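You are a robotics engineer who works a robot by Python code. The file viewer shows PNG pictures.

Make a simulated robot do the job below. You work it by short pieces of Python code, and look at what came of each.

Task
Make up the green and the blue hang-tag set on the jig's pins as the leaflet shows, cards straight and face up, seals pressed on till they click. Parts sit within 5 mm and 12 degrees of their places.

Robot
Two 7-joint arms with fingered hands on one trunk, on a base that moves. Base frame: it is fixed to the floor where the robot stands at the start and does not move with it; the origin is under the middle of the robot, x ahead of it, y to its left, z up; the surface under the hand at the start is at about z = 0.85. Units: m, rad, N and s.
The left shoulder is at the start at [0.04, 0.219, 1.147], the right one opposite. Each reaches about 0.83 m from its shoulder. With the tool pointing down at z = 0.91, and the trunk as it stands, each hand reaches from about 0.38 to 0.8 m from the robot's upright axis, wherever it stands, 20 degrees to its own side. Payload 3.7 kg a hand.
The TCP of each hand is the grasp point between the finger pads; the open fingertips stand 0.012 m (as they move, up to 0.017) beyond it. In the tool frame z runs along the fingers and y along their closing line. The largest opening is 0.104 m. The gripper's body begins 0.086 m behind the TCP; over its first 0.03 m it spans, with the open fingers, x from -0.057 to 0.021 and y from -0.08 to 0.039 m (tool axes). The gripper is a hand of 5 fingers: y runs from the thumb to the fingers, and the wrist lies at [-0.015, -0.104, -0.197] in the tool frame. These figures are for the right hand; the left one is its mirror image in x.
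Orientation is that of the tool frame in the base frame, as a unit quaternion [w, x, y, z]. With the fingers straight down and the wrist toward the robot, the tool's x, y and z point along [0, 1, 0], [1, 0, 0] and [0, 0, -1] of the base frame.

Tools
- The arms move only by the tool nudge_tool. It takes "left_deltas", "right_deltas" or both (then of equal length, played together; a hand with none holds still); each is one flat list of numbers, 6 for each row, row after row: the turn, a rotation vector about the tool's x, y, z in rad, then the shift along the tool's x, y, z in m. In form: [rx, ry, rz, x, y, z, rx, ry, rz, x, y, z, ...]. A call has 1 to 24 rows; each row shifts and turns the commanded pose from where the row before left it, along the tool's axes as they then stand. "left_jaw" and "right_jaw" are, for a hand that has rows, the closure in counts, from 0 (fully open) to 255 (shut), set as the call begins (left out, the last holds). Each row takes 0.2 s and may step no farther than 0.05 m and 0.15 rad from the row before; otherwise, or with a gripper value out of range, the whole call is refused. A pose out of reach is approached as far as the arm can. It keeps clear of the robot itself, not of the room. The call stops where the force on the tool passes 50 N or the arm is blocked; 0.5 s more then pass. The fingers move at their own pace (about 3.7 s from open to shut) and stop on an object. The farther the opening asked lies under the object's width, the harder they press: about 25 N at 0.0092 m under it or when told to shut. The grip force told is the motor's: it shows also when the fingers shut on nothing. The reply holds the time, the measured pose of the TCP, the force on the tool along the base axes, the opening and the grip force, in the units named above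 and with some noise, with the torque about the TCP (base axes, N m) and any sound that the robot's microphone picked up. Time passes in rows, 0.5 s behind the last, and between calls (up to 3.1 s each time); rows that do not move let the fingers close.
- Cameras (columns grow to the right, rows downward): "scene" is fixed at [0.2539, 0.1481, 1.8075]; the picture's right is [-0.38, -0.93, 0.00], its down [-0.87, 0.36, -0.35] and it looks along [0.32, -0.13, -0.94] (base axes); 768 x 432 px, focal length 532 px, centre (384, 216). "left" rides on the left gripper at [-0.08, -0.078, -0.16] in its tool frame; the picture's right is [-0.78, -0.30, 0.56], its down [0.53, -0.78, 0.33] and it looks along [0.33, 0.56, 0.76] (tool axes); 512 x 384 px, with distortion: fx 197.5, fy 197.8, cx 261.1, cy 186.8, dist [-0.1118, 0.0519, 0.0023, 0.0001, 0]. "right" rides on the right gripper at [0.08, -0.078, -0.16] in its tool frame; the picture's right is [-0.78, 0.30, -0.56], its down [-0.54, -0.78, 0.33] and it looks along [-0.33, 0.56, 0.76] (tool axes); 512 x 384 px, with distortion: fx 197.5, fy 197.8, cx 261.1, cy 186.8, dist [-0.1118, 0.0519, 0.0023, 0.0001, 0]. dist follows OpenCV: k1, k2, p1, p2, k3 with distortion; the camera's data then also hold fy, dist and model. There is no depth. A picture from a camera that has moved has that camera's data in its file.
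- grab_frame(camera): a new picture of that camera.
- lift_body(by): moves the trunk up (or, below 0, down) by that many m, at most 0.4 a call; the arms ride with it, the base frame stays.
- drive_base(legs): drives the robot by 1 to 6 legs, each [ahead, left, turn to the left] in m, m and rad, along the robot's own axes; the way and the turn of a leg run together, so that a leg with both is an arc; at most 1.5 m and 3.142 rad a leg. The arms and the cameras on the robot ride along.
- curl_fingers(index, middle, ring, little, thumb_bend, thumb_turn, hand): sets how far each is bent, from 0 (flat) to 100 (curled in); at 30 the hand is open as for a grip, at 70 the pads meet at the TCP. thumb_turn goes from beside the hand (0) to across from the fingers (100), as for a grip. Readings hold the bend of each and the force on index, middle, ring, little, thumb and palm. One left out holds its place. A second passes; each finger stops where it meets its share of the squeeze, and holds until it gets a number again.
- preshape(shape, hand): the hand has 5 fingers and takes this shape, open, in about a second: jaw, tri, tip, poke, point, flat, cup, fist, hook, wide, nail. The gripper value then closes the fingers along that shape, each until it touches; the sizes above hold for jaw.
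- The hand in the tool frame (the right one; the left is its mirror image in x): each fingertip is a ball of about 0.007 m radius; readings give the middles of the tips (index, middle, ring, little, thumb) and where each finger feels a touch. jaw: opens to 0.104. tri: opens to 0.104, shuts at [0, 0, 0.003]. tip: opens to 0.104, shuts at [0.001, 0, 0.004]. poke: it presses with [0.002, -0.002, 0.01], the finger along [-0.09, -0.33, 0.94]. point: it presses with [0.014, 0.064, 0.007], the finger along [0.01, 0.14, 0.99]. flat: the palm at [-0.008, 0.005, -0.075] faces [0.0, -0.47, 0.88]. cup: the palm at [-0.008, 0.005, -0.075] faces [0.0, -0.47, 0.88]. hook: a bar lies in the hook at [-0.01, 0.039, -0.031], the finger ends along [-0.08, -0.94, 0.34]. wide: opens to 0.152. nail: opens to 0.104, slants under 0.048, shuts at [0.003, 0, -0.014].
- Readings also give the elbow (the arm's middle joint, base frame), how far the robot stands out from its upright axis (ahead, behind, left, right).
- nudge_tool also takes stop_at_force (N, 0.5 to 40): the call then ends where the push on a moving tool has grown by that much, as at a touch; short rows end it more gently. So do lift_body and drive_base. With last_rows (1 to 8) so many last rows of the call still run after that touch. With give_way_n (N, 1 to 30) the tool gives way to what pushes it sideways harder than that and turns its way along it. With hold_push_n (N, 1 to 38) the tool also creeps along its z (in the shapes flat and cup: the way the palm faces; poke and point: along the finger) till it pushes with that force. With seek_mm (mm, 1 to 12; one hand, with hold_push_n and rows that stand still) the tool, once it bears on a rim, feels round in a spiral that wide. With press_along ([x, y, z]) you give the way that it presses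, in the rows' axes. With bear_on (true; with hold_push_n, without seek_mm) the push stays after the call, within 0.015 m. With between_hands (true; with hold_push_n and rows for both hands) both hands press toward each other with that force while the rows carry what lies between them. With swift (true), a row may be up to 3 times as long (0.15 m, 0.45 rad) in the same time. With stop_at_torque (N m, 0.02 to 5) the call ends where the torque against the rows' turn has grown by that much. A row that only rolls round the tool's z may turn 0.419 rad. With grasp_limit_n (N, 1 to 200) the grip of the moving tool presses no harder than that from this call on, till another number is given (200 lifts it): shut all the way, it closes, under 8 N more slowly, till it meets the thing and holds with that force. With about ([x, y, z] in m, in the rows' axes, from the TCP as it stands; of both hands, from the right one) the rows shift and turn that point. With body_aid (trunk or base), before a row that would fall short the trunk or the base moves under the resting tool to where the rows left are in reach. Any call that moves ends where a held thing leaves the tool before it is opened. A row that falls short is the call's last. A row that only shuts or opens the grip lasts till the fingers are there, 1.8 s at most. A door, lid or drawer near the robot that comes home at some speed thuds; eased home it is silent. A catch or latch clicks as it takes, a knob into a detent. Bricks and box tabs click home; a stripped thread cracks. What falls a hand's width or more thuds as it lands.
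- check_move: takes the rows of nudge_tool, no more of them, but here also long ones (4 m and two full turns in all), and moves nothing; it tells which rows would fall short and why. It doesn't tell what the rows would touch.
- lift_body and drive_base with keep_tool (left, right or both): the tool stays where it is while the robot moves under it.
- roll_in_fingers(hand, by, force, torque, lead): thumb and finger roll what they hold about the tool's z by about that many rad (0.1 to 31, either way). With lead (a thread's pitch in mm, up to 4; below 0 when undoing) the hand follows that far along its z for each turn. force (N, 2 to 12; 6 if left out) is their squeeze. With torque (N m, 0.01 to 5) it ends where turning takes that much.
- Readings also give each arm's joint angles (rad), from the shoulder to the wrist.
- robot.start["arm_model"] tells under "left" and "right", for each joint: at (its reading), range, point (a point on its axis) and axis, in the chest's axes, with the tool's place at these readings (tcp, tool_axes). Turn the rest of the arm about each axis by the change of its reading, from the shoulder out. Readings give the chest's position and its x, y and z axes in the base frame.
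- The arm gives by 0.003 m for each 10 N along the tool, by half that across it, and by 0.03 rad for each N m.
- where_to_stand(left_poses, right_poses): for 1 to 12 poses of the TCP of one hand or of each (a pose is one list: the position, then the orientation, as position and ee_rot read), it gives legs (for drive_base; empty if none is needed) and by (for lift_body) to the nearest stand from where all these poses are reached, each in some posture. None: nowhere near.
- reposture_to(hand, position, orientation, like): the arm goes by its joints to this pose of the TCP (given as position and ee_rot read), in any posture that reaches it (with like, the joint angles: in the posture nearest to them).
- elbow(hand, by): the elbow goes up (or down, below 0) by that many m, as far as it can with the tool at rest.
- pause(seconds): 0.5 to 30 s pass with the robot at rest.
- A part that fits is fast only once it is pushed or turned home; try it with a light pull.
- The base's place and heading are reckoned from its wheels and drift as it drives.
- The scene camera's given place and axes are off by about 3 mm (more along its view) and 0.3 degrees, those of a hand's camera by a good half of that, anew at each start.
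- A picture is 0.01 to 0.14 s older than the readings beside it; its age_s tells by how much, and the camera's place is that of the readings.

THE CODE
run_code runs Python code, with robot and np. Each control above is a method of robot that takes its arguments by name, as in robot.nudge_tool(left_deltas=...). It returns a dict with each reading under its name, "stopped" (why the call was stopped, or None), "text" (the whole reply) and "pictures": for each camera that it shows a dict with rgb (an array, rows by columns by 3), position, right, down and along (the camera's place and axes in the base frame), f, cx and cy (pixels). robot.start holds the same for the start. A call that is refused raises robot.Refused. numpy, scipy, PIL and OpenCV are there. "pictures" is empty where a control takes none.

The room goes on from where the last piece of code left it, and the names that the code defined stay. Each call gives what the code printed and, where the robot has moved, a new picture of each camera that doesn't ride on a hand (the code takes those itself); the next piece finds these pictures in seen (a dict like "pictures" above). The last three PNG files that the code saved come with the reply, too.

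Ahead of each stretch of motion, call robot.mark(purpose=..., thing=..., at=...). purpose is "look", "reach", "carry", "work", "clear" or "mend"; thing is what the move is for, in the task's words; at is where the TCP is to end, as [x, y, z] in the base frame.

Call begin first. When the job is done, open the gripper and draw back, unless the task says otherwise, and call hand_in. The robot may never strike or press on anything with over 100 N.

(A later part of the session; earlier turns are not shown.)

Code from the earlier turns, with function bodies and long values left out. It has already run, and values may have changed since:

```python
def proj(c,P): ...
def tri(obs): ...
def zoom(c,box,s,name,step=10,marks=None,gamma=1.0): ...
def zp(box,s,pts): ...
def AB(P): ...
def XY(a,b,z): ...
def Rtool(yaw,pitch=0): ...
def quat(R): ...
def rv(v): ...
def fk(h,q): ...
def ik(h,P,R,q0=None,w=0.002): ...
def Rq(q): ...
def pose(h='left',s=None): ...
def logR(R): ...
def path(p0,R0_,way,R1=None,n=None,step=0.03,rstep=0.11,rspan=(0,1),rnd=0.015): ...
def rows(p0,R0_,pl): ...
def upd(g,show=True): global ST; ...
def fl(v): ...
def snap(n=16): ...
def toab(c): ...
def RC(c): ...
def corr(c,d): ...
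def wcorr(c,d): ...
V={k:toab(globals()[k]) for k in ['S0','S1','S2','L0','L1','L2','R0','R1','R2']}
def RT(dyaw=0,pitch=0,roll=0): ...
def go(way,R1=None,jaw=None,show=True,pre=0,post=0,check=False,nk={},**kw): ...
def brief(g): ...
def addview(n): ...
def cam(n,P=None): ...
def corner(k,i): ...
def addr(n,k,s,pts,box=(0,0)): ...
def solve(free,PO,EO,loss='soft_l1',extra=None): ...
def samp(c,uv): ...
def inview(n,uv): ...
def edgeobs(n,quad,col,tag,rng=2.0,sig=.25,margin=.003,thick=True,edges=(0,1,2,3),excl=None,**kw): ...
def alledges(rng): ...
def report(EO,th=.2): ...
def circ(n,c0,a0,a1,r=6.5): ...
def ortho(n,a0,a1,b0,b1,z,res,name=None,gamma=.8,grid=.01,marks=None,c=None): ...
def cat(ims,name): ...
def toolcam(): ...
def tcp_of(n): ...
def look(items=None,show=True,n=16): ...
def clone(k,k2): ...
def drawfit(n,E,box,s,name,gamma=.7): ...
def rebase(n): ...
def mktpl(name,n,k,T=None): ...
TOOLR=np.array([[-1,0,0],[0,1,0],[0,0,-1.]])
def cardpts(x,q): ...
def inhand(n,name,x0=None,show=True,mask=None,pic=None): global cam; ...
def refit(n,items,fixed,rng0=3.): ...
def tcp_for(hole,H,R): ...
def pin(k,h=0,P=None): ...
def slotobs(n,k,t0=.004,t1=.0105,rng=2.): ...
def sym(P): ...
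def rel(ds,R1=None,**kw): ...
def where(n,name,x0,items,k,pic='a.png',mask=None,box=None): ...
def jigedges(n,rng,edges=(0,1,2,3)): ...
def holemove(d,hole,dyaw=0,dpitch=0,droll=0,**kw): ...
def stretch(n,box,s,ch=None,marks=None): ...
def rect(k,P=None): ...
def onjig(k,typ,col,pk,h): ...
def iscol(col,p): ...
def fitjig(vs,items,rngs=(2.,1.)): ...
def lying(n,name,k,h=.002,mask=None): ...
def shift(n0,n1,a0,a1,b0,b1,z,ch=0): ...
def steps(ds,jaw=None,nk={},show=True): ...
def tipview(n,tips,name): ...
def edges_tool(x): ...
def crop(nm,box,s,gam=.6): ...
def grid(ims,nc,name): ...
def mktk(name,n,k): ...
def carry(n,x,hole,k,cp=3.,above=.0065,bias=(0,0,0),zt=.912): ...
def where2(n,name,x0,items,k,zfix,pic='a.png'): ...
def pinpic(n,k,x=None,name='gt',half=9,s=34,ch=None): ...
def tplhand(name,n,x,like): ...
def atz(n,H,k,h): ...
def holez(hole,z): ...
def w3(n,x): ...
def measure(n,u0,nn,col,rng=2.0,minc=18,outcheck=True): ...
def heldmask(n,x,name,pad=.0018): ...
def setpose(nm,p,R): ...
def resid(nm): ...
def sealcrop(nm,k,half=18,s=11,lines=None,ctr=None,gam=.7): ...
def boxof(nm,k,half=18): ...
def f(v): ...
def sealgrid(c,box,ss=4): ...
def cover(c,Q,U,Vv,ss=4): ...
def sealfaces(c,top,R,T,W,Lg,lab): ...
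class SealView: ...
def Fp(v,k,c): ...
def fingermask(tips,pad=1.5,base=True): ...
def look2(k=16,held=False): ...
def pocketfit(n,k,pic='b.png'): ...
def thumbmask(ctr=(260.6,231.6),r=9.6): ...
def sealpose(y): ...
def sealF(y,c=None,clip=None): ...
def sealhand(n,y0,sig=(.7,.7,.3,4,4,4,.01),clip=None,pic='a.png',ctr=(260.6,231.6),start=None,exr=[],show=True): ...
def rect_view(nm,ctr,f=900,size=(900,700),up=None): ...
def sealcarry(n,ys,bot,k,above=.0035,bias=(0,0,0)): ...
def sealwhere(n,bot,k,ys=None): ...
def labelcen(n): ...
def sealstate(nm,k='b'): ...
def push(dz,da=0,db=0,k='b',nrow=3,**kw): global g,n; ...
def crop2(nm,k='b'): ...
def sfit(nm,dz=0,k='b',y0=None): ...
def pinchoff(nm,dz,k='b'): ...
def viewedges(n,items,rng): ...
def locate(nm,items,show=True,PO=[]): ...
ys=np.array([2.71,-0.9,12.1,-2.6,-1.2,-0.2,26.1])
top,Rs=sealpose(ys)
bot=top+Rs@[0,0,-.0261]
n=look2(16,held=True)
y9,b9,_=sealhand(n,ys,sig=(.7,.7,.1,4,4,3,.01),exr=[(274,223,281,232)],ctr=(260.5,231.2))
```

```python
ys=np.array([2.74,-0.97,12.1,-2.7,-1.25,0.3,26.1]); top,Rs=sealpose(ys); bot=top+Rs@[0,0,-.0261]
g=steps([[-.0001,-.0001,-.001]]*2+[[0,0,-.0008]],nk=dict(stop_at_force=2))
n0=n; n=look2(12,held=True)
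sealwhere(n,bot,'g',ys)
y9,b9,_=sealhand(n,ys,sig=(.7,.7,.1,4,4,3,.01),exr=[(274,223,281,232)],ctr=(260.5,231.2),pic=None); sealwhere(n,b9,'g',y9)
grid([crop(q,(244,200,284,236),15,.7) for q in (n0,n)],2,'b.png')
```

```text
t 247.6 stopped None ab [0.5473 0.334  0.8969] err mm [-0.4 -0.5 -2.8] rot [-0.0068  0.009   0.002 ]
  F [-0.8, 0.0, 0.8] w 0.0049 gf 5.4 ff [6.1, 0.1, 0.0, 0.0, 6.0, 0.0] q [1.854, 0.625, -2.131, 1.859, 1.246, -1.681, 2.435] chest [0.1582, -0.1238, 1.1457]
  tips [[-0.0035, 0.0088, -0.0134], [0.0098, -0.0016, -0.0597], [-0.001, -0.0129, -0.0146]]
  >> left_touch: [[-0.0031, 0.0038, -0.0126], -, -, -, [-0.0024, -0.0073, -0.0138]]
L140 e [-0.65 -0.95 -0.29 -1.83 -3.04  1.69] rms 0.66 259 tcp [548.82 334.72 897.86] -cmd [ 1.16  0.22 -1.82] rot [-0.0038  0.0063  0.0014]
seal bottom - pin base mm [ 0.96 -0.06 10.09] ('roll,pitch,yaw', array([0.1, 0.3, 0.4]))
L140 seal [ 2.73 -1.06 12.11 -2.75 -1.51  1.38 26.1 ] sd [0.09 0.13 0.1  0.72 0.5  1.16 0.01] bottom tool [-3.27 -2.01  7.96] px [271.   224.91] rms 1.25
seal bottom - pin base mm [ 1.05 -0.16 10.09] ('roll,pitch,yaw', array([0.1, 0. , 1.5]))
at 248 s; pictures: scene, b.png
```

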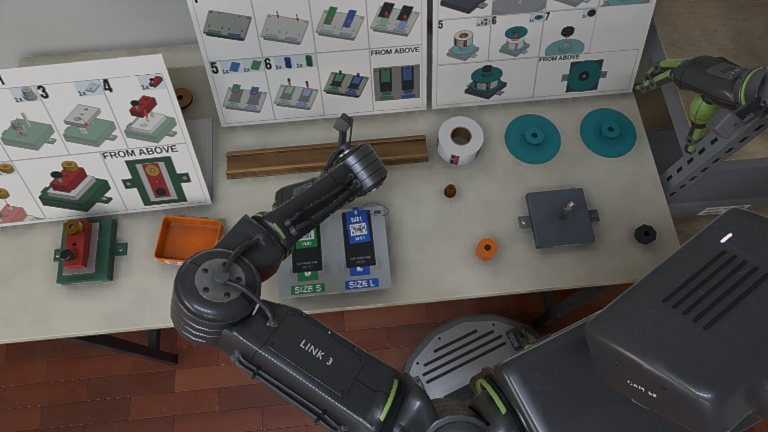

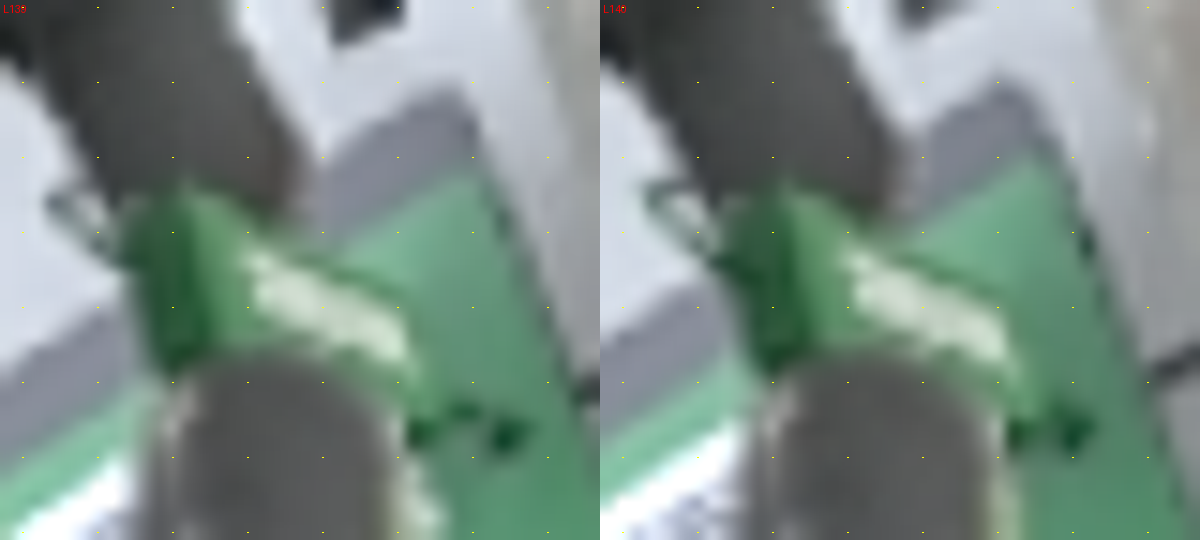

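```python
def chk(dz=0,pic=True):
    global n,n0,y9,b9
    n0=n; n=look2(12,held=True)
    sealwhere(n,bot,'g',ys)
    y9,b9,_=sealhand(n,ys+[0,0,dz,0,0,0,0],sig=(.7,.7,.1,4,4,3,.01),exr=[(274,223,281,232)],ctr=(260.5,231.2),pic=None); sealwhere(n,b9,'g',y9)
    p,R=tcp_of(n); top,Rs=sealpose(y9); print('  pinch - pin',np.round((p+R@(top-Rs@[0,0,.006])-pin('g'))*1e3,2))
    grid([crop(q,(244,200,284,236),15,.7) for q in (n0,n)],2,'b.png')
g=steps([[-.00035,.0001,0]]*2,nk=dict(stop_at_force=2)); chk()
```

```text
t 248.4 stopped None ab [0.5462 0.3345 0.8962] err mm [-0.8 -0.2 -3.5] rot [-0.0068  0.009   0.002 ]
  F [-0.1, -0.7, 1.0] w 0.0049 gf 6.5 ff [6.0, 0.0, 0.0, 0.0, 6.0, 0.1] q [1.855, 0.627, -2.131, 1.866, 1.244, -1.682, 2.438] chest [0.1582, -0.1238, 1.1457]
  tips [[-0.0035, 0.0088, -0.0134], [0.0098, -0.0016, -0.0597], [-0.001, -0.0129, -0.0146]]
  >> left_touch: [[-0.0029, 0.0039, -0.0122], -, -, -, [-0.0017, -0.0076, -0.0142]]
L141 e [-0.93 -0.75 -0.08 -1.57 -4.8   2.56] rms 0.54 259 tcp [547.34 334.   898.22] -cmd [ 0.38 -0.7  -1.46] rot [-0.0057  0.0056  0.0019]
seal bottom - pin base mm [-0.52 -0.76 10.45] ('roll,pitch,yaw', array([0.2, 0.3, 0.4]))
L141 seal [ 2.75 -1.02 12.11 -2.99 -1.44  1.38 26.1 ] sd [0.09 0.13 0.1  0.68 0.51 1.17 0.01] bottom tool [-3.26 -2.06  7.96] px [271.01 224.96] rms 1.22
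seal bottom - pin base mm [-0.44 -0.91 10.45] ('roll,pitch,yaw', array([-0. ,  0.1,  1.5]))
  pinch - pin [-0.42 -0.89 30.55]
at 249 s; pictures: scene, b.png
```

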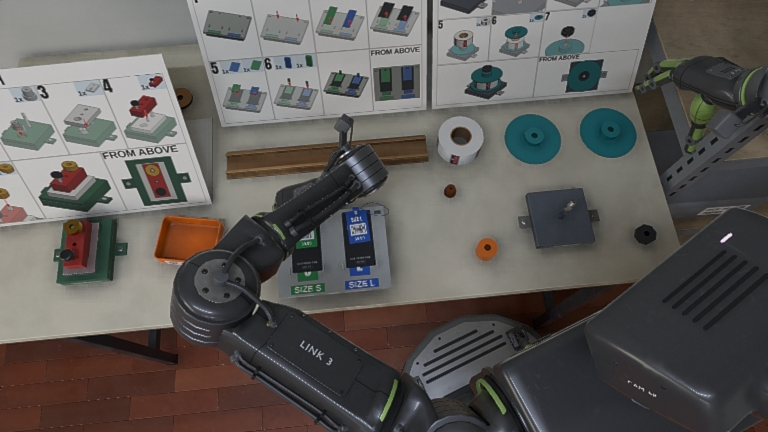

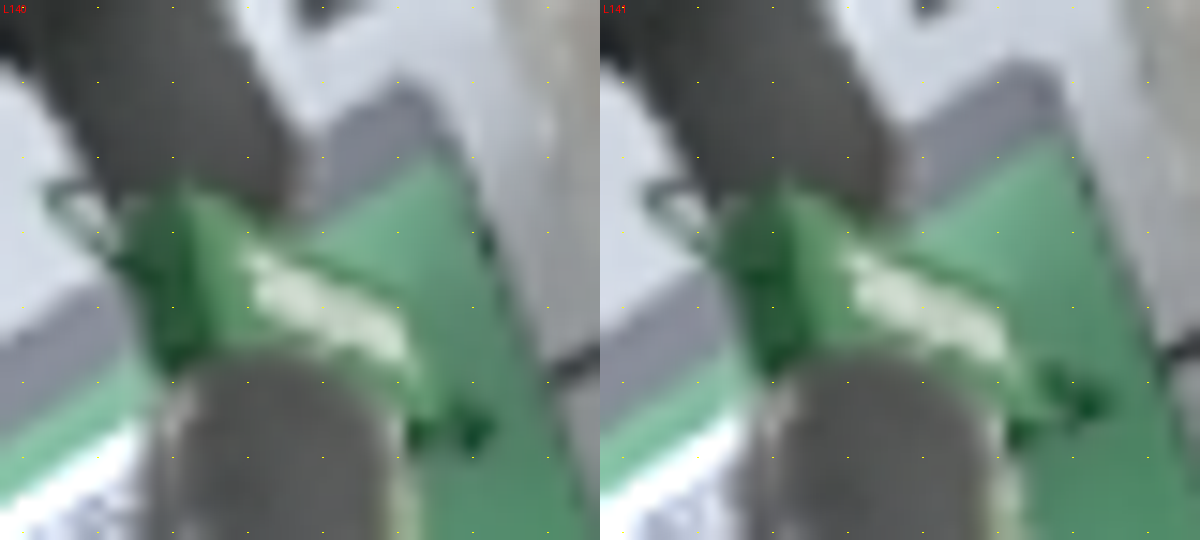

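```python
g=steps([[-.00003,.00003,-.0004]]*2,nk=dict(stop_at_force=2)); chk()
```

```text
t 249.1 stopped None ab [0.5472 0.3352 0.8954] err mm [ 0.3  0.5 -3.5] rot [-0.0065  0.0111  0.0001]
  F [0.6, -0.6, -0.7] w 0.0049 gf 5.9 ff [6.1, 0.1, 0.1, 0.0, 6.1, 0.0] q [1.852, 0.627, -2.131, 1.862, 1.244, -1.682, 2.438] chest [0.1581, -0.1238, 1.1457]
  tips [[-0.0035, 0.0088, -0.0134], [0.0098, -0.0016, -0.0597], [-0.001, -0.0129, -0.0146]]
  >> left_touch: [[-0.0029, 0.0031, -0.0122], -, -, -, [-0.002, -0.0059, -0.0136]]
L142 e [-1.49 -1.67 -1.1  -1.95 -1.91  3.49] rms 0.69 267 tcp [547.76 333.98 897.08] -cmd [ 0.86 -0.78 -1.8 ] rot [-0.0059  0.0063  0.0019]
seal bottom - pin base mm [-0.1  -0.78  9.31] ('roll,pitch,yaw', array([0.2, 0.3, 0.4]))
L142 seal [ 2.72 -1.   12.11 -2.85 -1.46  1.4  26.1 ] sd [0.09 0.13 0.1  0.73 0.53 1.14 0.01] bottom tool [-3.24 -2.    7.96] px [270.97 224.91] rms 1.22
seal bottom - pin base mm [-0.04 -0.87  9.32] ('roll,pitch,yaw', array([0.1, 0.1, 1.5]))
  pinch - pin [-0.02 -0.9  29.42]
at 249 s; pictures: scene, b.png
```

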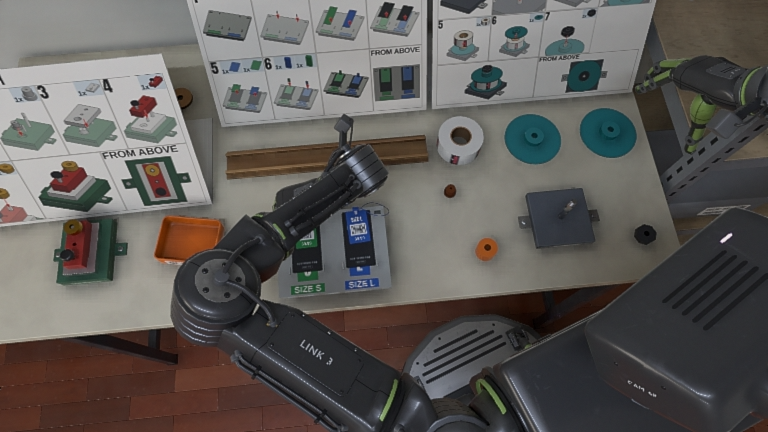

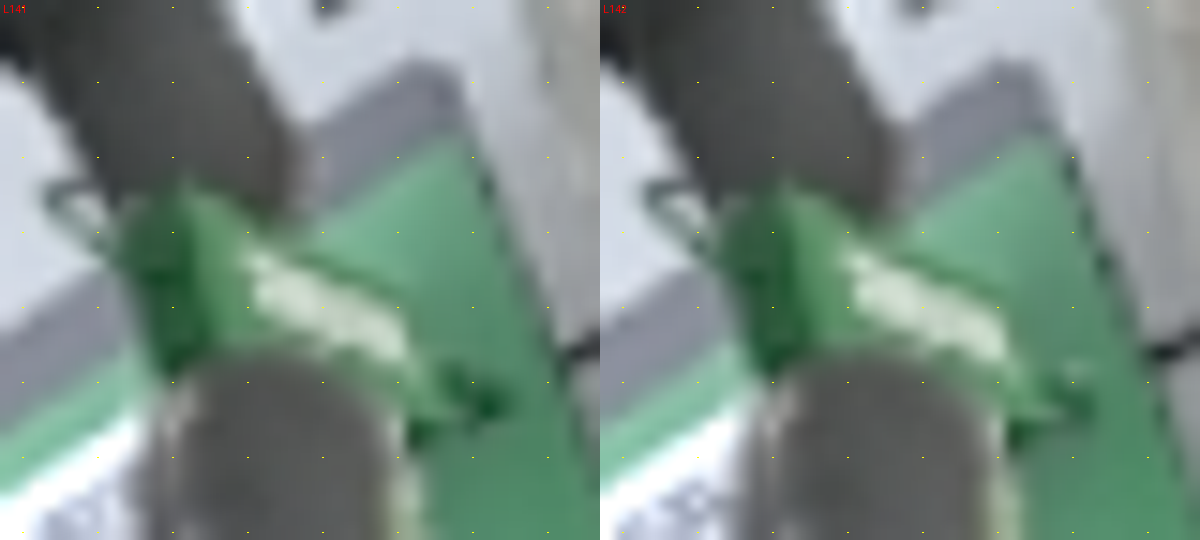

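```python
g=steps([[0,.0004,0]]*2,nk=dict(stop_at_force=2)); chk()
```

```text
t 249.7 stopped None ab [0.5481 0.3352 0.8958] err mm [ 1.1 -0.4 -3.1] rot [-0.0068  0.009   0.002 ]
  F [0.9, 0.7, -0.5] w 0.0049 gf 6.1 ff [6.1, 0.0, 0.0, 0.1, 6.0, 0.1] q [1.852, 0.627, -2.133, 1.861, 1.243, -1.681, 2.436] chest [0.1582, -0.1238, 1.1457]
  tips [[-0.0035, 0.0088, -0.0134], [0.0098, -0.0016, -0.0597], [-0.001, -0.0129, -0.0146]]
  >> left_touch: [[-0.0031, 0.004, -0.0118], -, -, -, [-0.0015, -0.007, -0.0135]]
L143 e [-0.61 -0.84 -0.79 -2.38 -2.98  1.37] rms 0.66 258 tcp [548.2  334.77 896.91] -cmd [ 1.3  -0.79 -1.97] rot [-0.007   0.0071  0.0021]
seal bottom - pin base mm [0.33 0.01 9.13] ('roll,pitch,yaw', array([0.3, 0.4, 0.4]))
L143 seal [ 2.74 -1.   12.11 -2.86 -1.36  1.49 26.1 ] sd [0.09 0.12 0.1  0.72 0.51 1.19 0.01] bottom tool [-3.23 -2.    7.96] px [270.97 224.92] rms 1.15
seal bottom - pin base mm [ 0.38 -0.07  9.14] ('roll,pitch,yaw', array([0.2, 0.2, 1.6]))
  pinch - pin [ 0.45 -0.13 29.24]
at 250 s; pictures: scene, b.png
```

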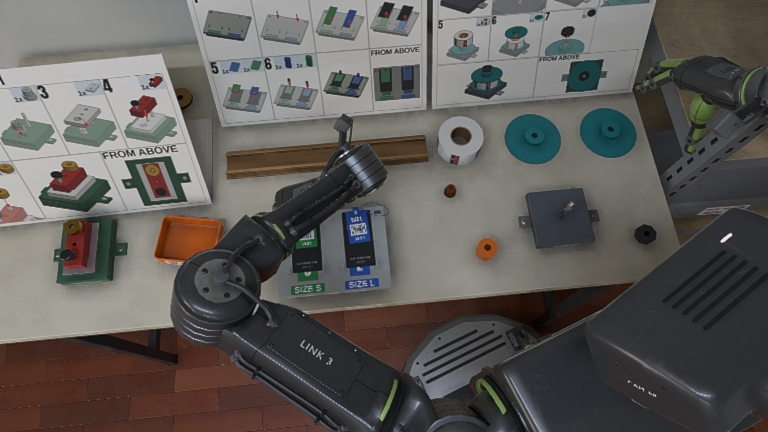

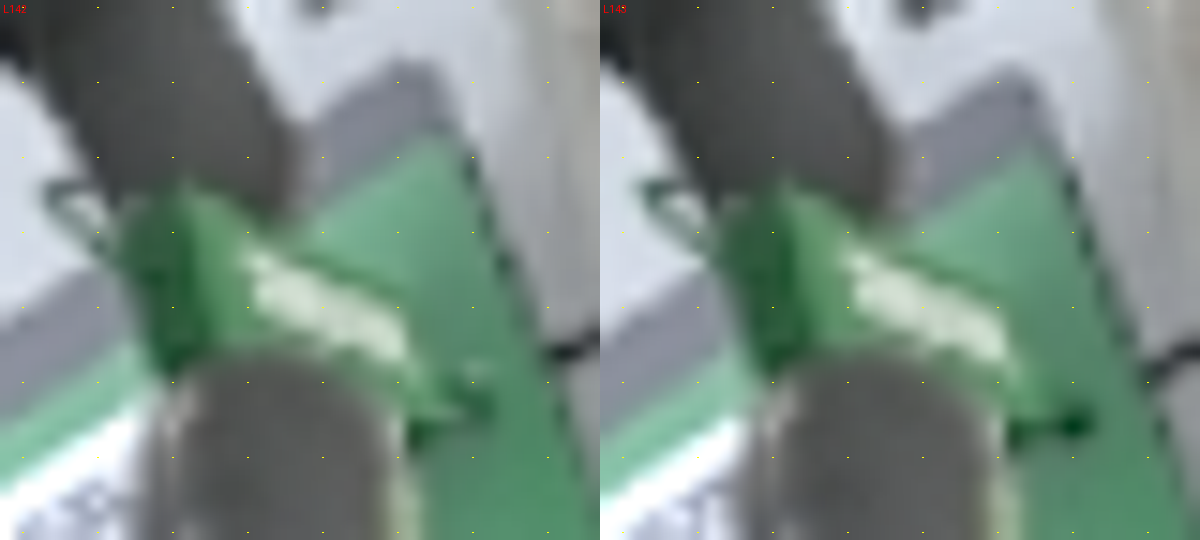

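```python
g=steps([[-.00004,.00002,-.0009]]*4+[[0,0,0]]*2,nk=dict(stop_at_force=2)); chk()
```

```text
t 251.1 stopped None ab [0.5457 0.3361 0.893 ] err mm [-1.1  0.5 -2.3] rot [-0.0068  0.009   0.002 ]
  F [0.8, 0.1, -0.3] w 0.0048 gf 6.1 ff [5.9, 0.0, 0.1, 0.0, 6.4, 0.0] q [1.845, 0.63, -2.135, 1.862, 1.236, -1.677, 2.44] chest [0.1582, -0.1239, 1.1457]
  tips [[-0.0035, 0.0088, -0.0134], [0.0098, -0.0016, -0.0597], [-0.001, -0.0129, -0.0146]]
  >> left_mean force: [-0.49, -0.46, 0.53]
  >> left_touch: [[-0.003, 0.0034, -0.0129], -, -, -, [-0.0019, -0.007, -0.0139]]
  >> right_mean force: [-0.36, 0.38, -0.1]
L144 e [-1.36 -0.11 -1.11 -1.13 -2.26  0.26] rms 0.59 268 tcp [547.14 335.43 893.55] -cmd [ 0.4  -0.22 -1.74] rot [-0.0069  0.0075  0.0022]
seal bottom - pin base mm [-0.73  0.67  5.77] ('roll,pitch,yaw', array([0.3, 0.4, 0.4]))
L144 seal [ 2.41 -0.86 12.13 -2.43 -3.69 -0.8  26.1 ] sd [0.09 0.12 0.11 0.72 0.46 1.4  0.01] bottom tool [-3.7  -1.73  7.91] px [271.23 224.44] rms 1.52
seal bottom - pin base mm [-0.21  0.86  5.82] ('roll,pitch,yaw', array([ 0.5, -2. , -0.8]))
  pinch - pin [-0.93  0.67 25.91]
at 251 s; pictures: scene, b.png
```

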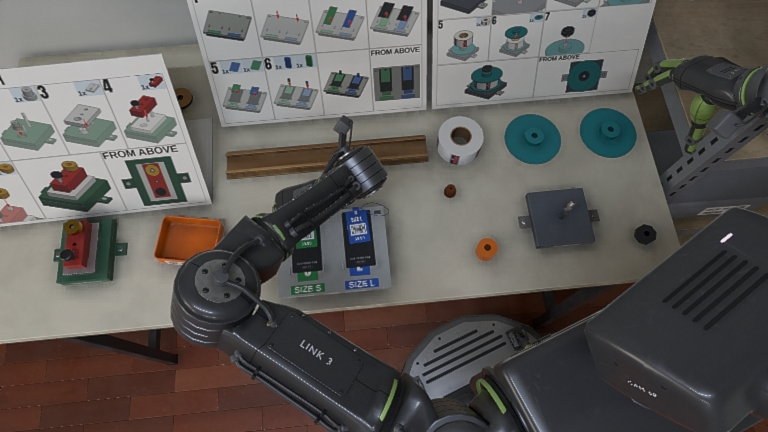

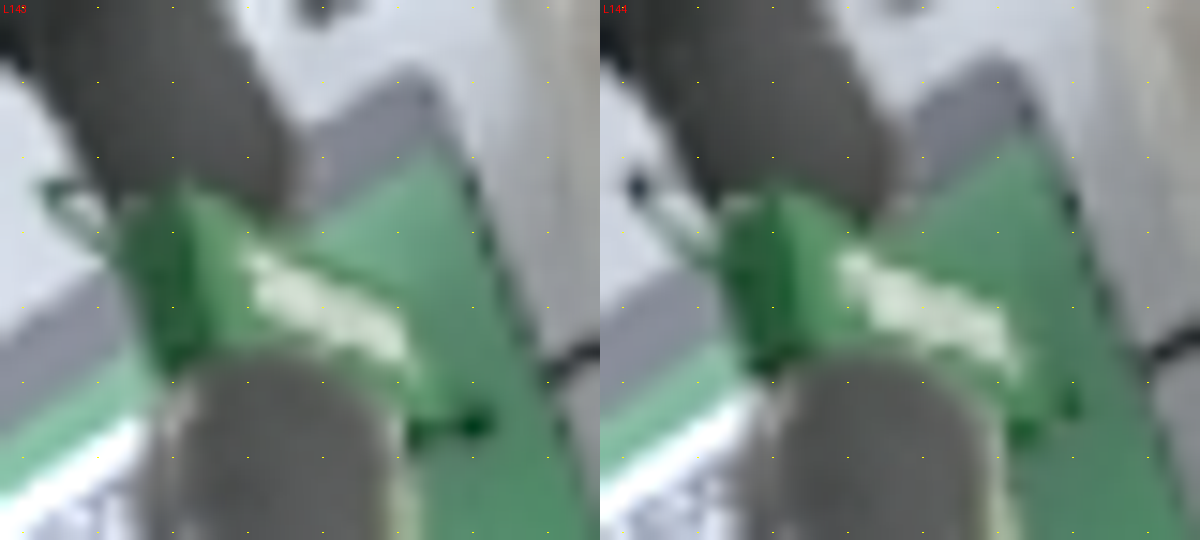

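```python
robot.mark(purpose='work',thing='green seal',at=fl(XY(0.548,0.335,0.890)))
g=steps([[.0002,-.00008,-.0007]]*2+[[0,0,0]]*3); chk()
```

```text
t 252.3 stopped None ab [0.5477 0.3361 0.8906] err mm [ 0.5  0.6 -3.3] rot [-0.0065  0.0111  0.0001]
  F [0.9, 0.3, -0.3] w 0.0048 gf 6.2 ff [6.3, 0.1, 0.0, 0.0, 6.3, 0.0] q [1.841, 0.627, -2.135, 1.859, 1.234, -1.676, 2.442] chest [0.1581, -0.1239, 1.1457]
  tips [[-0.0035, 0.0088, -0.0134], [0.0098, -0.0016, -0.0597], [-0.001, -0.0129, -0.0146]]
  >> left_mean force: [-0.12, -0.27, -0.15]
  >> left_touch: [[-0.0028, 0.0039, -0.0121], -, -, -, [-0.0021, -0.0069, -0.014]]
  >> right_mean force: [0.34, 0.01, -0.65]
L145 e [ 0.68  0.13  0.17  0.25  0.07 -3.73] rms 0.62 271 tcp [547.36 335.29 891.14] -cmd [ 0.21 -0.19 -2.74] rot [-0.0048  0.0122  0.0015]
seal bottom - pin base mm [-0.56  0.52  3.35] ('roll,pitch,yaw', array([0.2, 0.6, 0.4]))
L145 seal [ 2.62 -0.98 12.12 -2.92 -3.34 -0.77 26.1 ] sd [0.1  0.13 0.11 0.79 0.55 1.45 0.01] bottom tool [-3.78 -2.02  7.92] px [271.39 224.66] rms 1.26
seal bottom - pin base mm [0.04 0.42 3.38] ('roll,pitch,yaw', array([-0.1, -1.4, -0.7]))
  pinch - pin [-0.45  0.44 23.47]
at 252 s; pictures: scene, b.png
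```

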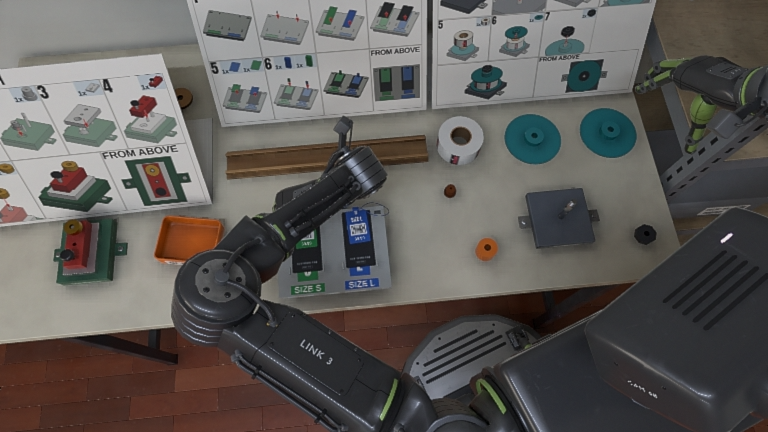

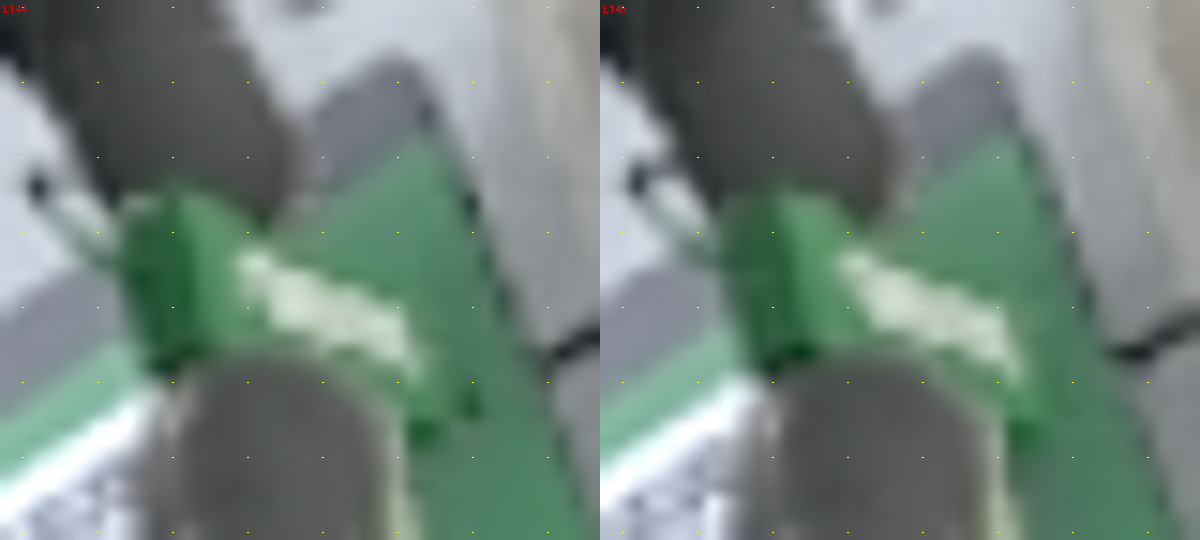

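```python
g=steps([[.00007,-.00003,-.0006]]*3+[[0,0,0]]*3); chk()
```

```text
t 253.6 stopped None ab [0.5476 0.335  0.8897] err mm [ 0.2 -0.4 -2.4] rot [-0.0068  0.009   0.002 ]
  F [-0.6, -1.2, 1.8] w 0.0049 gf 6.2 ff [6.1, 0.0, 0.0, 0.0, 7.1, 0.0] q [1.838, 0.627, -2.135, 1.855, 1.23, -1.674, 2.44] chest [0.1578, -0.1241, 1.1457]
  tips [[-0.0035, 0.0088, -0.0134], [0.0098, -0.0016, -0.0597], [-0.001, -0.0129, -0.0146]]
  >> left_mean force: [-0.72, -0.68, 0.69]
  >> left_touch: [[-0.003, 0.004, -0.0119], -, -, -, [-0.0015, -0.0069, -0.0132]]
  >> right_mean force: [-0.03, 0.61, 0.21]
L146 e [ 0.19  0.01 -0.59  0.42  0.94 -3.62] rms 0.59 256 tcp [547.91 335.53 890.01] -cmd [ 0.56  0.13 -2.08] rot [-0.0058  0.0122  0.0021]
seal bottom - pin base mm [-0.    0.76  2.21] ('roll,pitch,yaw', array([0.2, 0.6, 0.4]))
L146 seal [ 2.21 -0.81 12.13 -2.5  -2.37 -1.86 26.1 ] sd [0.1  0.13 0.11 0.79 0.52 1.33 0.01] bottom tool [-3.02 -1.7   7.93] px [270.68 224.75] rms 1.5
seal bottom - pin base mm [-0.16  0.97  2.27] ('roll,pitch,yaw', array([ 0.4, -0.4, -1.8]))
  pinch - pin [-0.31  0.83 22.37]
at 254 s; pictures: scene, b.png
```

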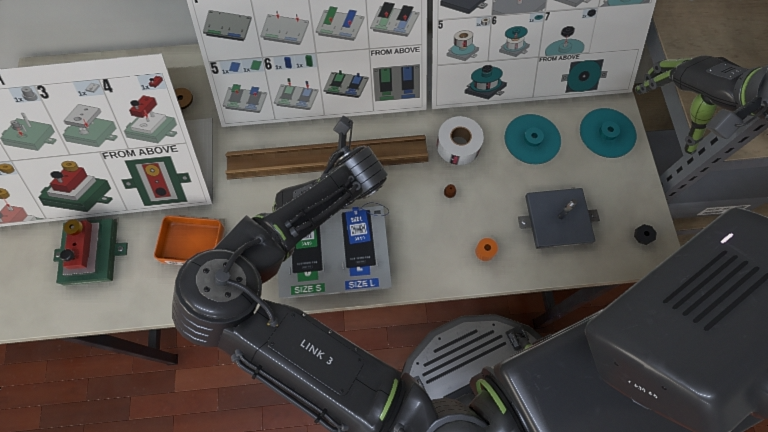

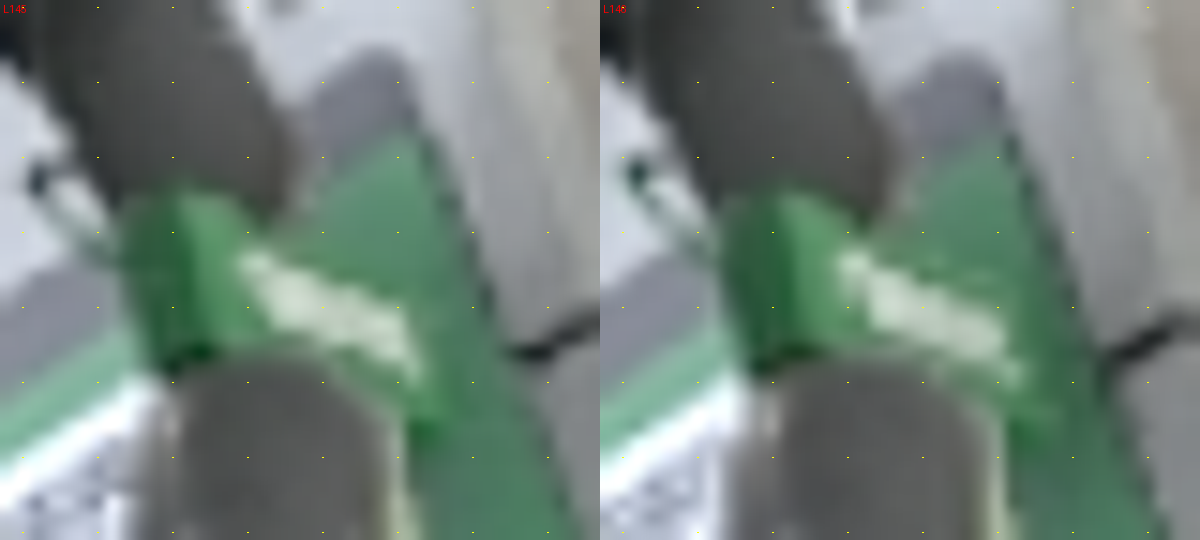

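```python
g=steps([[-.00002,-.0001,-.00045]]*3+[[0,0,0]]*3); chk(1.0)
```

```text
t 254.9 stopped None ab [0.5463 0.3358 0.8889] err mm [-1.   0.7 -1.8] rot [-0.0085  0.0113  0.0021]
  F [-0.6, 0.4, 3.3] w 0.0053 gf 5.7 ff [7.1, 0.0, 0.0, 0.1, 7.0, 0.0] q [1.836, 0.627, -2.135, 1.855, 1.229, -1.674, 2.443] chest [0.1578, -0.124, 1.1457]
  tips [[-0.0035, 0.0088, -0.0134], [0.0098, -0.0016, -0.0597], [-0.001, -0.0129, -0.0146]]
  >> left_mean force: [-0.26, 0.04, 2.97]
  >> left_touch: [[-0.0013, 0.0043, -0.0114], -, -, -, [-0.0021, -0.0066, -0.0138]]
  >> right_mean force: [0.46, -0.03, -0.26]
L147 e [ 0.04  0.57  1.19  2.33  2.27 -3.76] rms 0.55 266 tcp [547.45 335.29 888.99] -cmd [ 0.16  0.2  -1.74] rot [-0.005   0.0128  0.0013]
seal bottom - pin base mm [-0.47  0.52  1.2 ] ('roll,pitch,yaw', array([0.2, 0.7, 0.5]))
L147 seal [ 2.48 -0.6  13.12 -4.5  -4.27 -2.63 26.1 ] sd [0.09 0.12 0.1  0.75 0.55 1.45 0.01] bottom tool [-3.94 -2.21  6.87] px [271.04 224.56] rms 1.36
seal bottom - pin base mm [0.33 0.18 2.26] ('roll,pitch,yaw', array([-1.7, -2.3, -2.5]))
  pinch - pin [-0.45  0.77 22.34]
at 255 s; pictures: scene, b.png
```

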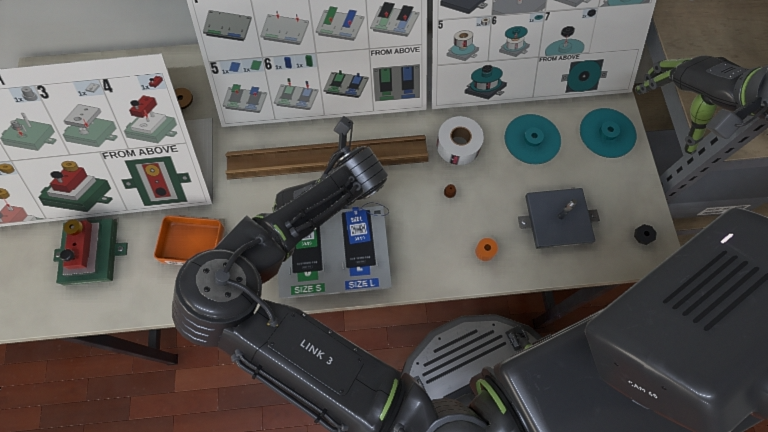

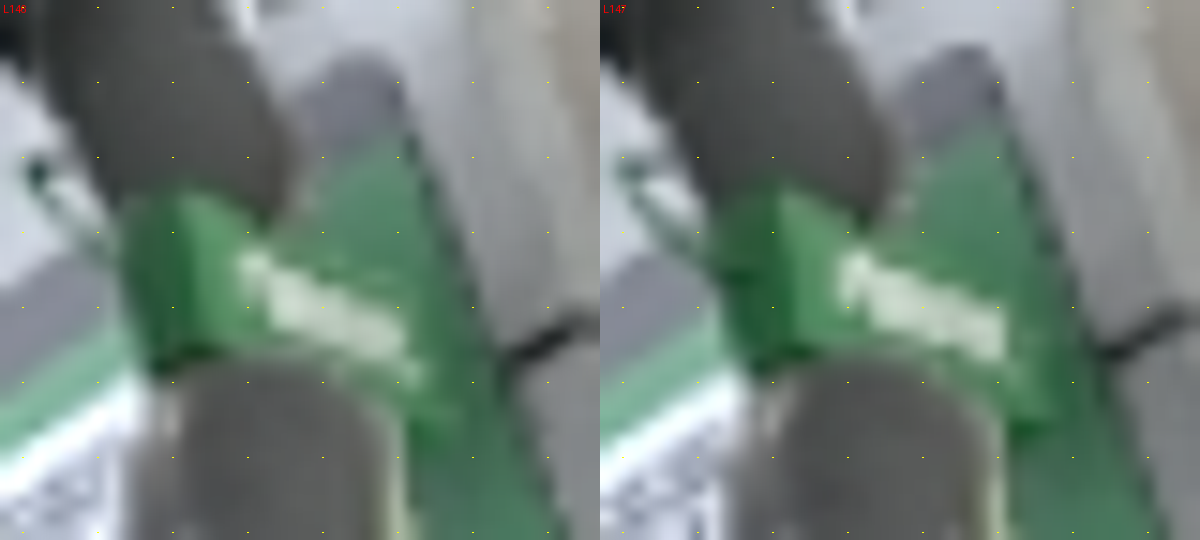

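```python
g=steps([[.00005,-.00002,-.0003]]*3+[[0,0,0]]*3); chk(1.3)
```

```text
t 256.2 stopped None ab [0.5464 0.336  0.8888] err mm [-1.  1. -1.] rot [-0.0085  0.0113  0.0021]
  F [-0.5, -0.5, 3.2] w 0.0053 gf 5.8 ff [7.0, 0.0, 0.0, 0.0, 7.9, 0.1] q [1.836, 0.627, -2.135, 1.855, 1.229, -1.672, 2.442] chest [0.1587, -0.124, 1.1449]
  tips [[-0.0035, 0.0088, -0.0134], [0.0098, -0.0016, -0.0597], [-0.001, -0.0129, -0.0146]]
  >> left_mean force: [-0.44, -0.71, 3.56]
  >> left_touch: [[-0.0024, 0.0039, -0.0116], -, -, -, [-0.0009, -0.0061, -0.0125]]
  >> right_mean force: [0.34, -0.17, -0.31]
L148 e [-0.51  0.63  0.7   0.82  1.03 -2.06] rms 0.53 258 tcp [547.78 335.47 889.43] -cmd [ 0.33  0.43 -0.41] rot [-0.006   0.0103  0.0019]
seal bottom - pin base mm [-0.12  0.7   1.64] ('roll,pitch,yaw', array([0.2, 0.5, 0.4]))
L148 seal [ 2.56 -0.67 13.42 -5.13 -4.34 -4.5  26.1 ] sd [0.09 0.11 0.1  0.7  0.45 1.38 0.01] bottom tool [-4.   -2.53  6.55] px [271.02 224.75] rms 1.47
seal bottom - pin base mm [0.74 0.02 3.01] ('roll,pitch,yaw', array([-2.3, -2.4, -4.4]))
  pinch - pin [-0.08  0.85 23.07]
at 256 s; pictures: scene, b.png
```

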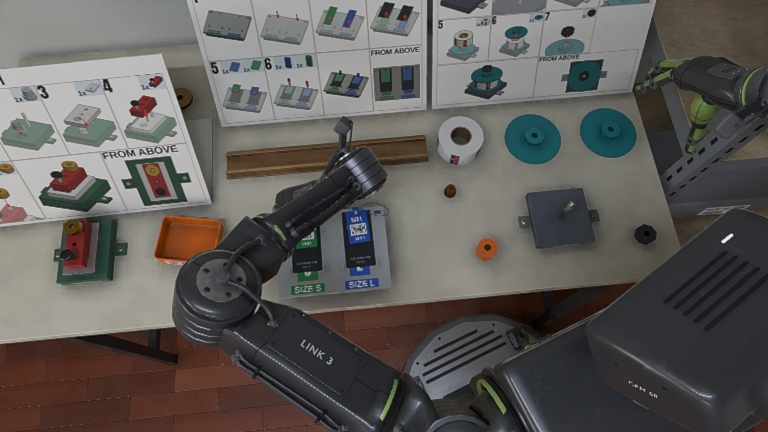

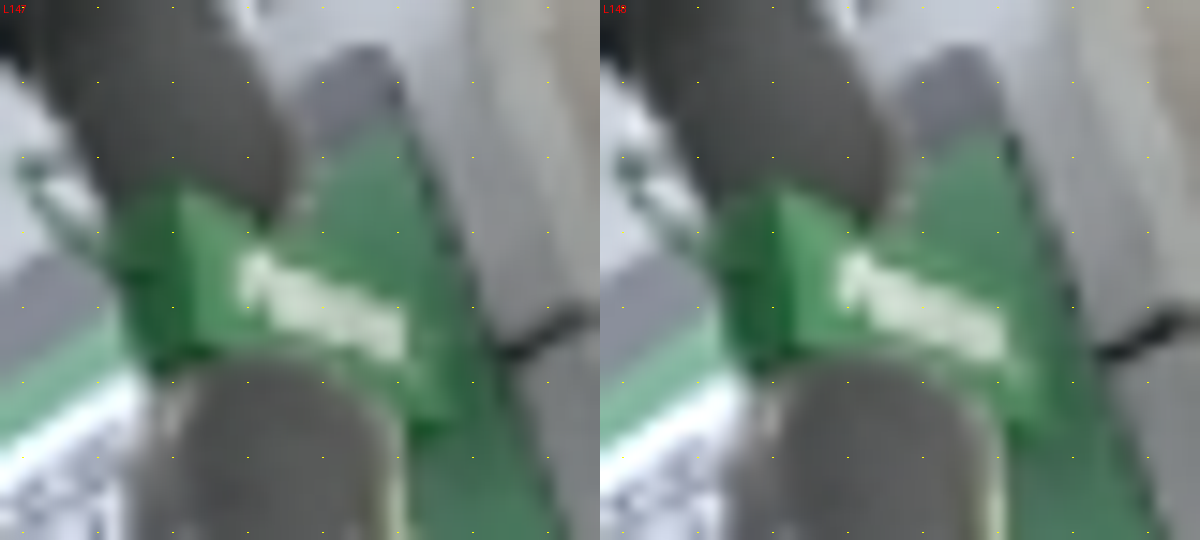

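```python
g=steps([[0,-.00013,-.0004]]*3+[[0,0,0]]*3); chk(1.6)
```

```text
t 257.5 stopped None ab [0.5462 0.3358 0.8884] err mm [-1.2  1.1 -0.2] rot [-0.0085  0.0113  0.0021]
  F [-0.2, -0.1, 3.0] w 0.0054 gf 5.7 ff [7.6, 0.1, 0.0, 0.0, 7.6, 0.0] q [1.833, 0.625, -2.135, 1.855, 1.227, -1.674, 2.445] chest [0.1587, -0.1238, 1.1449]
  tips [[-0.0035, 0.0088, -0.0134], [0.0098, -0.0016, -0.0597], [-0.001, -0.0129, -0.0146]]
  >> left_mean force: [-0.83, 0.22, 3.35]
  >> left_touch: [[-0.002, 0.0038, -0.0115], -, -, -, [-0.002, -0.0061, -0.0143]]
  >> right_mean force: [-0.04, 0.24, 0.04]
  >> heard: snap
L149 e [ 0.3  -0.86  0.23  1.09  3.28 -4.43] rms 0.6 254 tcp [547.18 335.01 887.68] -cmd [-0.26  0.36 -0.95] rot [-0.0068  0.0151  0.0015]
seal bottom - pin base mm [-0.76  0.25 -0.12] ('roll,pitch,yaw', array([0.3, 0.8, 0.4]))
L149 seal [ 2.71 -1.01 13.71 -3.87 -3.75 -3.25 26.1 ] sd [0.09 0.13 0.1  0.73 0.5  1.4  0.01] bottom tool [-3.99 -2.4   6.3 ] px [270.84 224.6 ] rms 1.32
seal bottom - pin base mm [ 0.11 -0.31  1.5 ] ('roll,pitch,yaw', array([-0.9, -1.6, -3.1]))
  pinch - pin [-0.44  0.03 21.59]
at 258 s; pictures: scene, b.png
```

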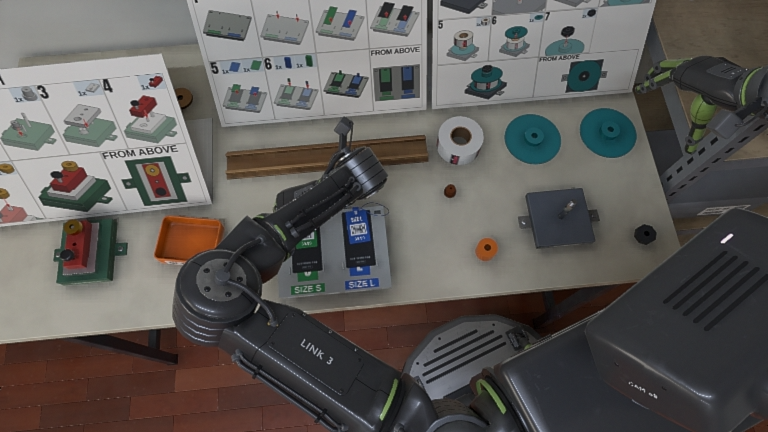

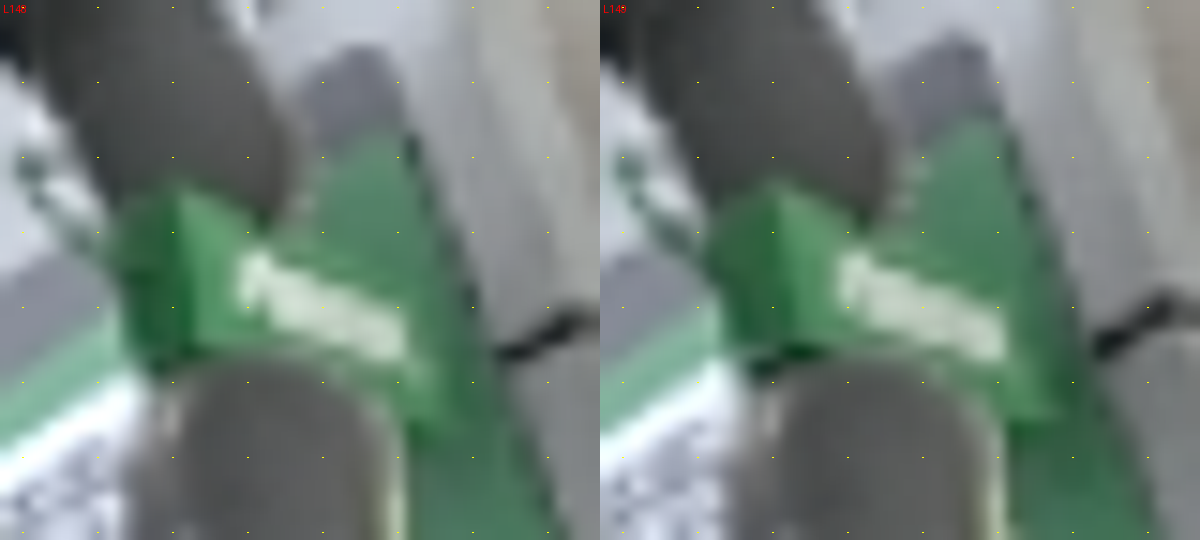

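```python
g=steps([[0,0,0]]*4,nk=dict(grasp_limit_n=1.2)); chk(2.2)
```

```text
t 258.8 stopped None ab [0.5464 0.3356 0.8885] err mm [-1.   1.  -0.1] rot [-0.0085  0.0113  0.0021]
  F [-0.9, 0.2, 3.1] w 0.0053 gf 1.5 ff [3.8, 0.1, 0.1, 0.0, 3.9, 0.1] q [1.833, 0.625, -2.135, 1.855, 1.227, -1.674, 2.445] chest [0.1588, -0.1238, 1.1449]
  tips [[-0.0035, 0.0088, -0.0134], [0.0087, -0.0034, -0.0515], [-0.001, -0.0129, -0.0146]]
  >> left_mean force: [-0.95, 0.27, 3.21]
  >> left_touch: [[-0.0028, 0.0037, -0.0121], -, -, -, [-0.0033, -0.0072, -0.0147]]
  >> right_mean force: [-0.24, 0.32, -0.02]
L150 e [ 0.05 -0.89  0.08  1.07  2.4  -4.09] rms 0.6 248 tcp [547.5  334.91 887.89] -cmd [ 0.05  0.26 -0.74] rot [-0.0061  0.0138  0.0018]
seal bottom - pin base mm [-0.43  0.14  0.09] ('roll,pitch,yaw', array([0.3, 0.7, 0.4]))
L150 seal [ 2.89 -1.37 14.3  -3.08 -3.26 -3.56 26.1 ] sd [0.09 0.13 0.1  0.81 0.45 1.5  0.01] bottom tool [-4.   -2.49  5.73] px [270.58 224.57] rms 1.33
seal bottom - pin base mm [ 0.47 -0.54  2.27] ('roll,pitch,yaw', array([-0.2, -1.2, -3.5]))
  pinch - pin [ 0.06 -0.46 22.36]
at 259 s; pictures: scene, b.png
```

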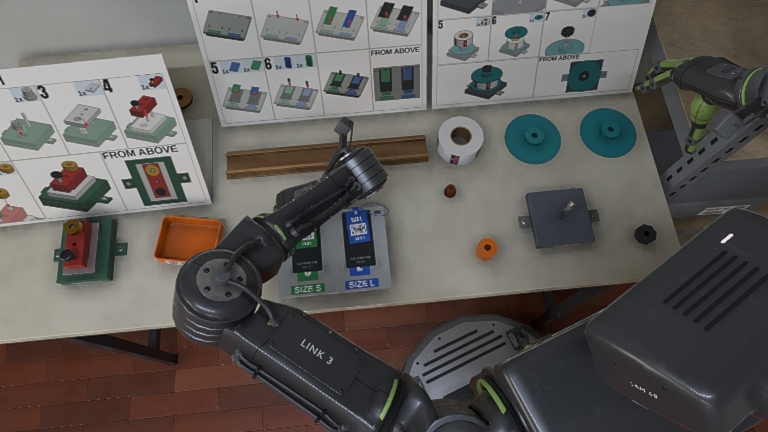

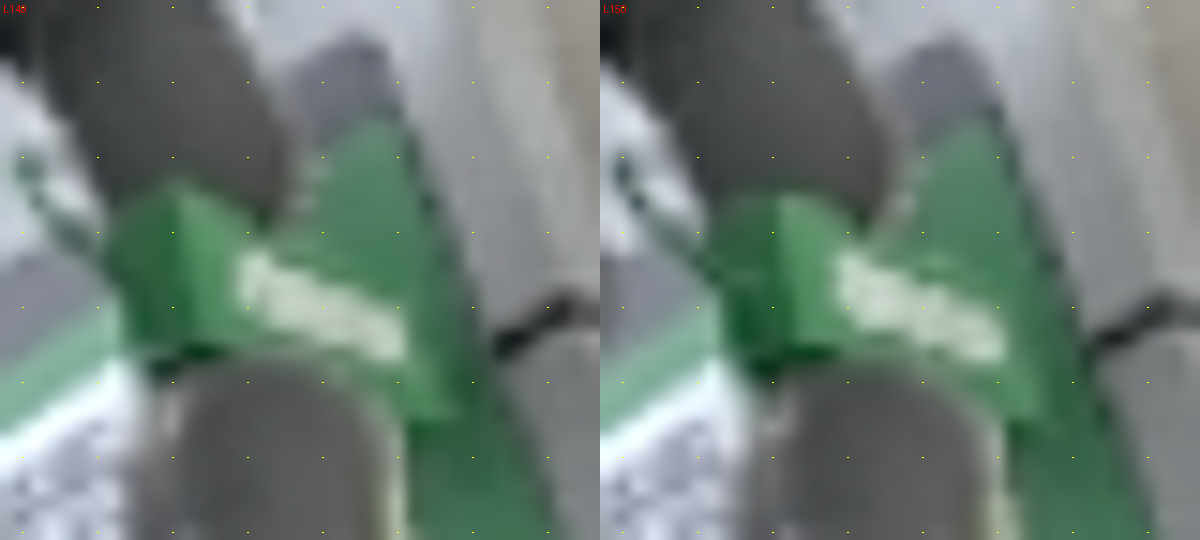

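```python
robot.mark(purpose='clear',thing='green seal',at=fl(XY(0.5475,0.335,0.93)))
g=steps([[0,0,0]]*3,jaw=201)
n0=n; n=look2(12,held=True)
grid([crop(q,(236,192,290,240),11,.7) for q in (n0,n,'L129','L130')],2,'b.png')
```

```text
t 260.1 stopped None ab [0.5476 0.3354 0.886 ] err mm [ 0.1  0.7 -2.6] rot [-0.0085  0.0113  0.0021]
  F [-1.2, -0.3, 0.5] w 0.0222 gf 0.0 ff [0.0, 0.0, 0.1, 0.0, 0.0, 0.0] q [1.831, 0.623, -2.135, 1.854, 1.227, -1.672, 2.445] chest [0.1597, -0.1234, 1.1464]
  tips [[-0.0025, 0.0178, -0.0138], [0.0083, -0.0038, -0.0482], [-0.0018, -0.0178, -0.0155]]
  >> left_mean force: [-0.14, -0.12, 1.23]
  >> right_mean force: [0.02, 0.0, 0.07]
L151 e [-0.59  0.29 -1.27 -0.96 -1.22 -1.4 ] rms 0.62 253 tcp [548.22 334.94 887.7 ] -cmd [ 0.77  0.3  -0.93] rot [-0.0074  0.0087  0.0023]
at 260 s; pictures: scene, b.png
```

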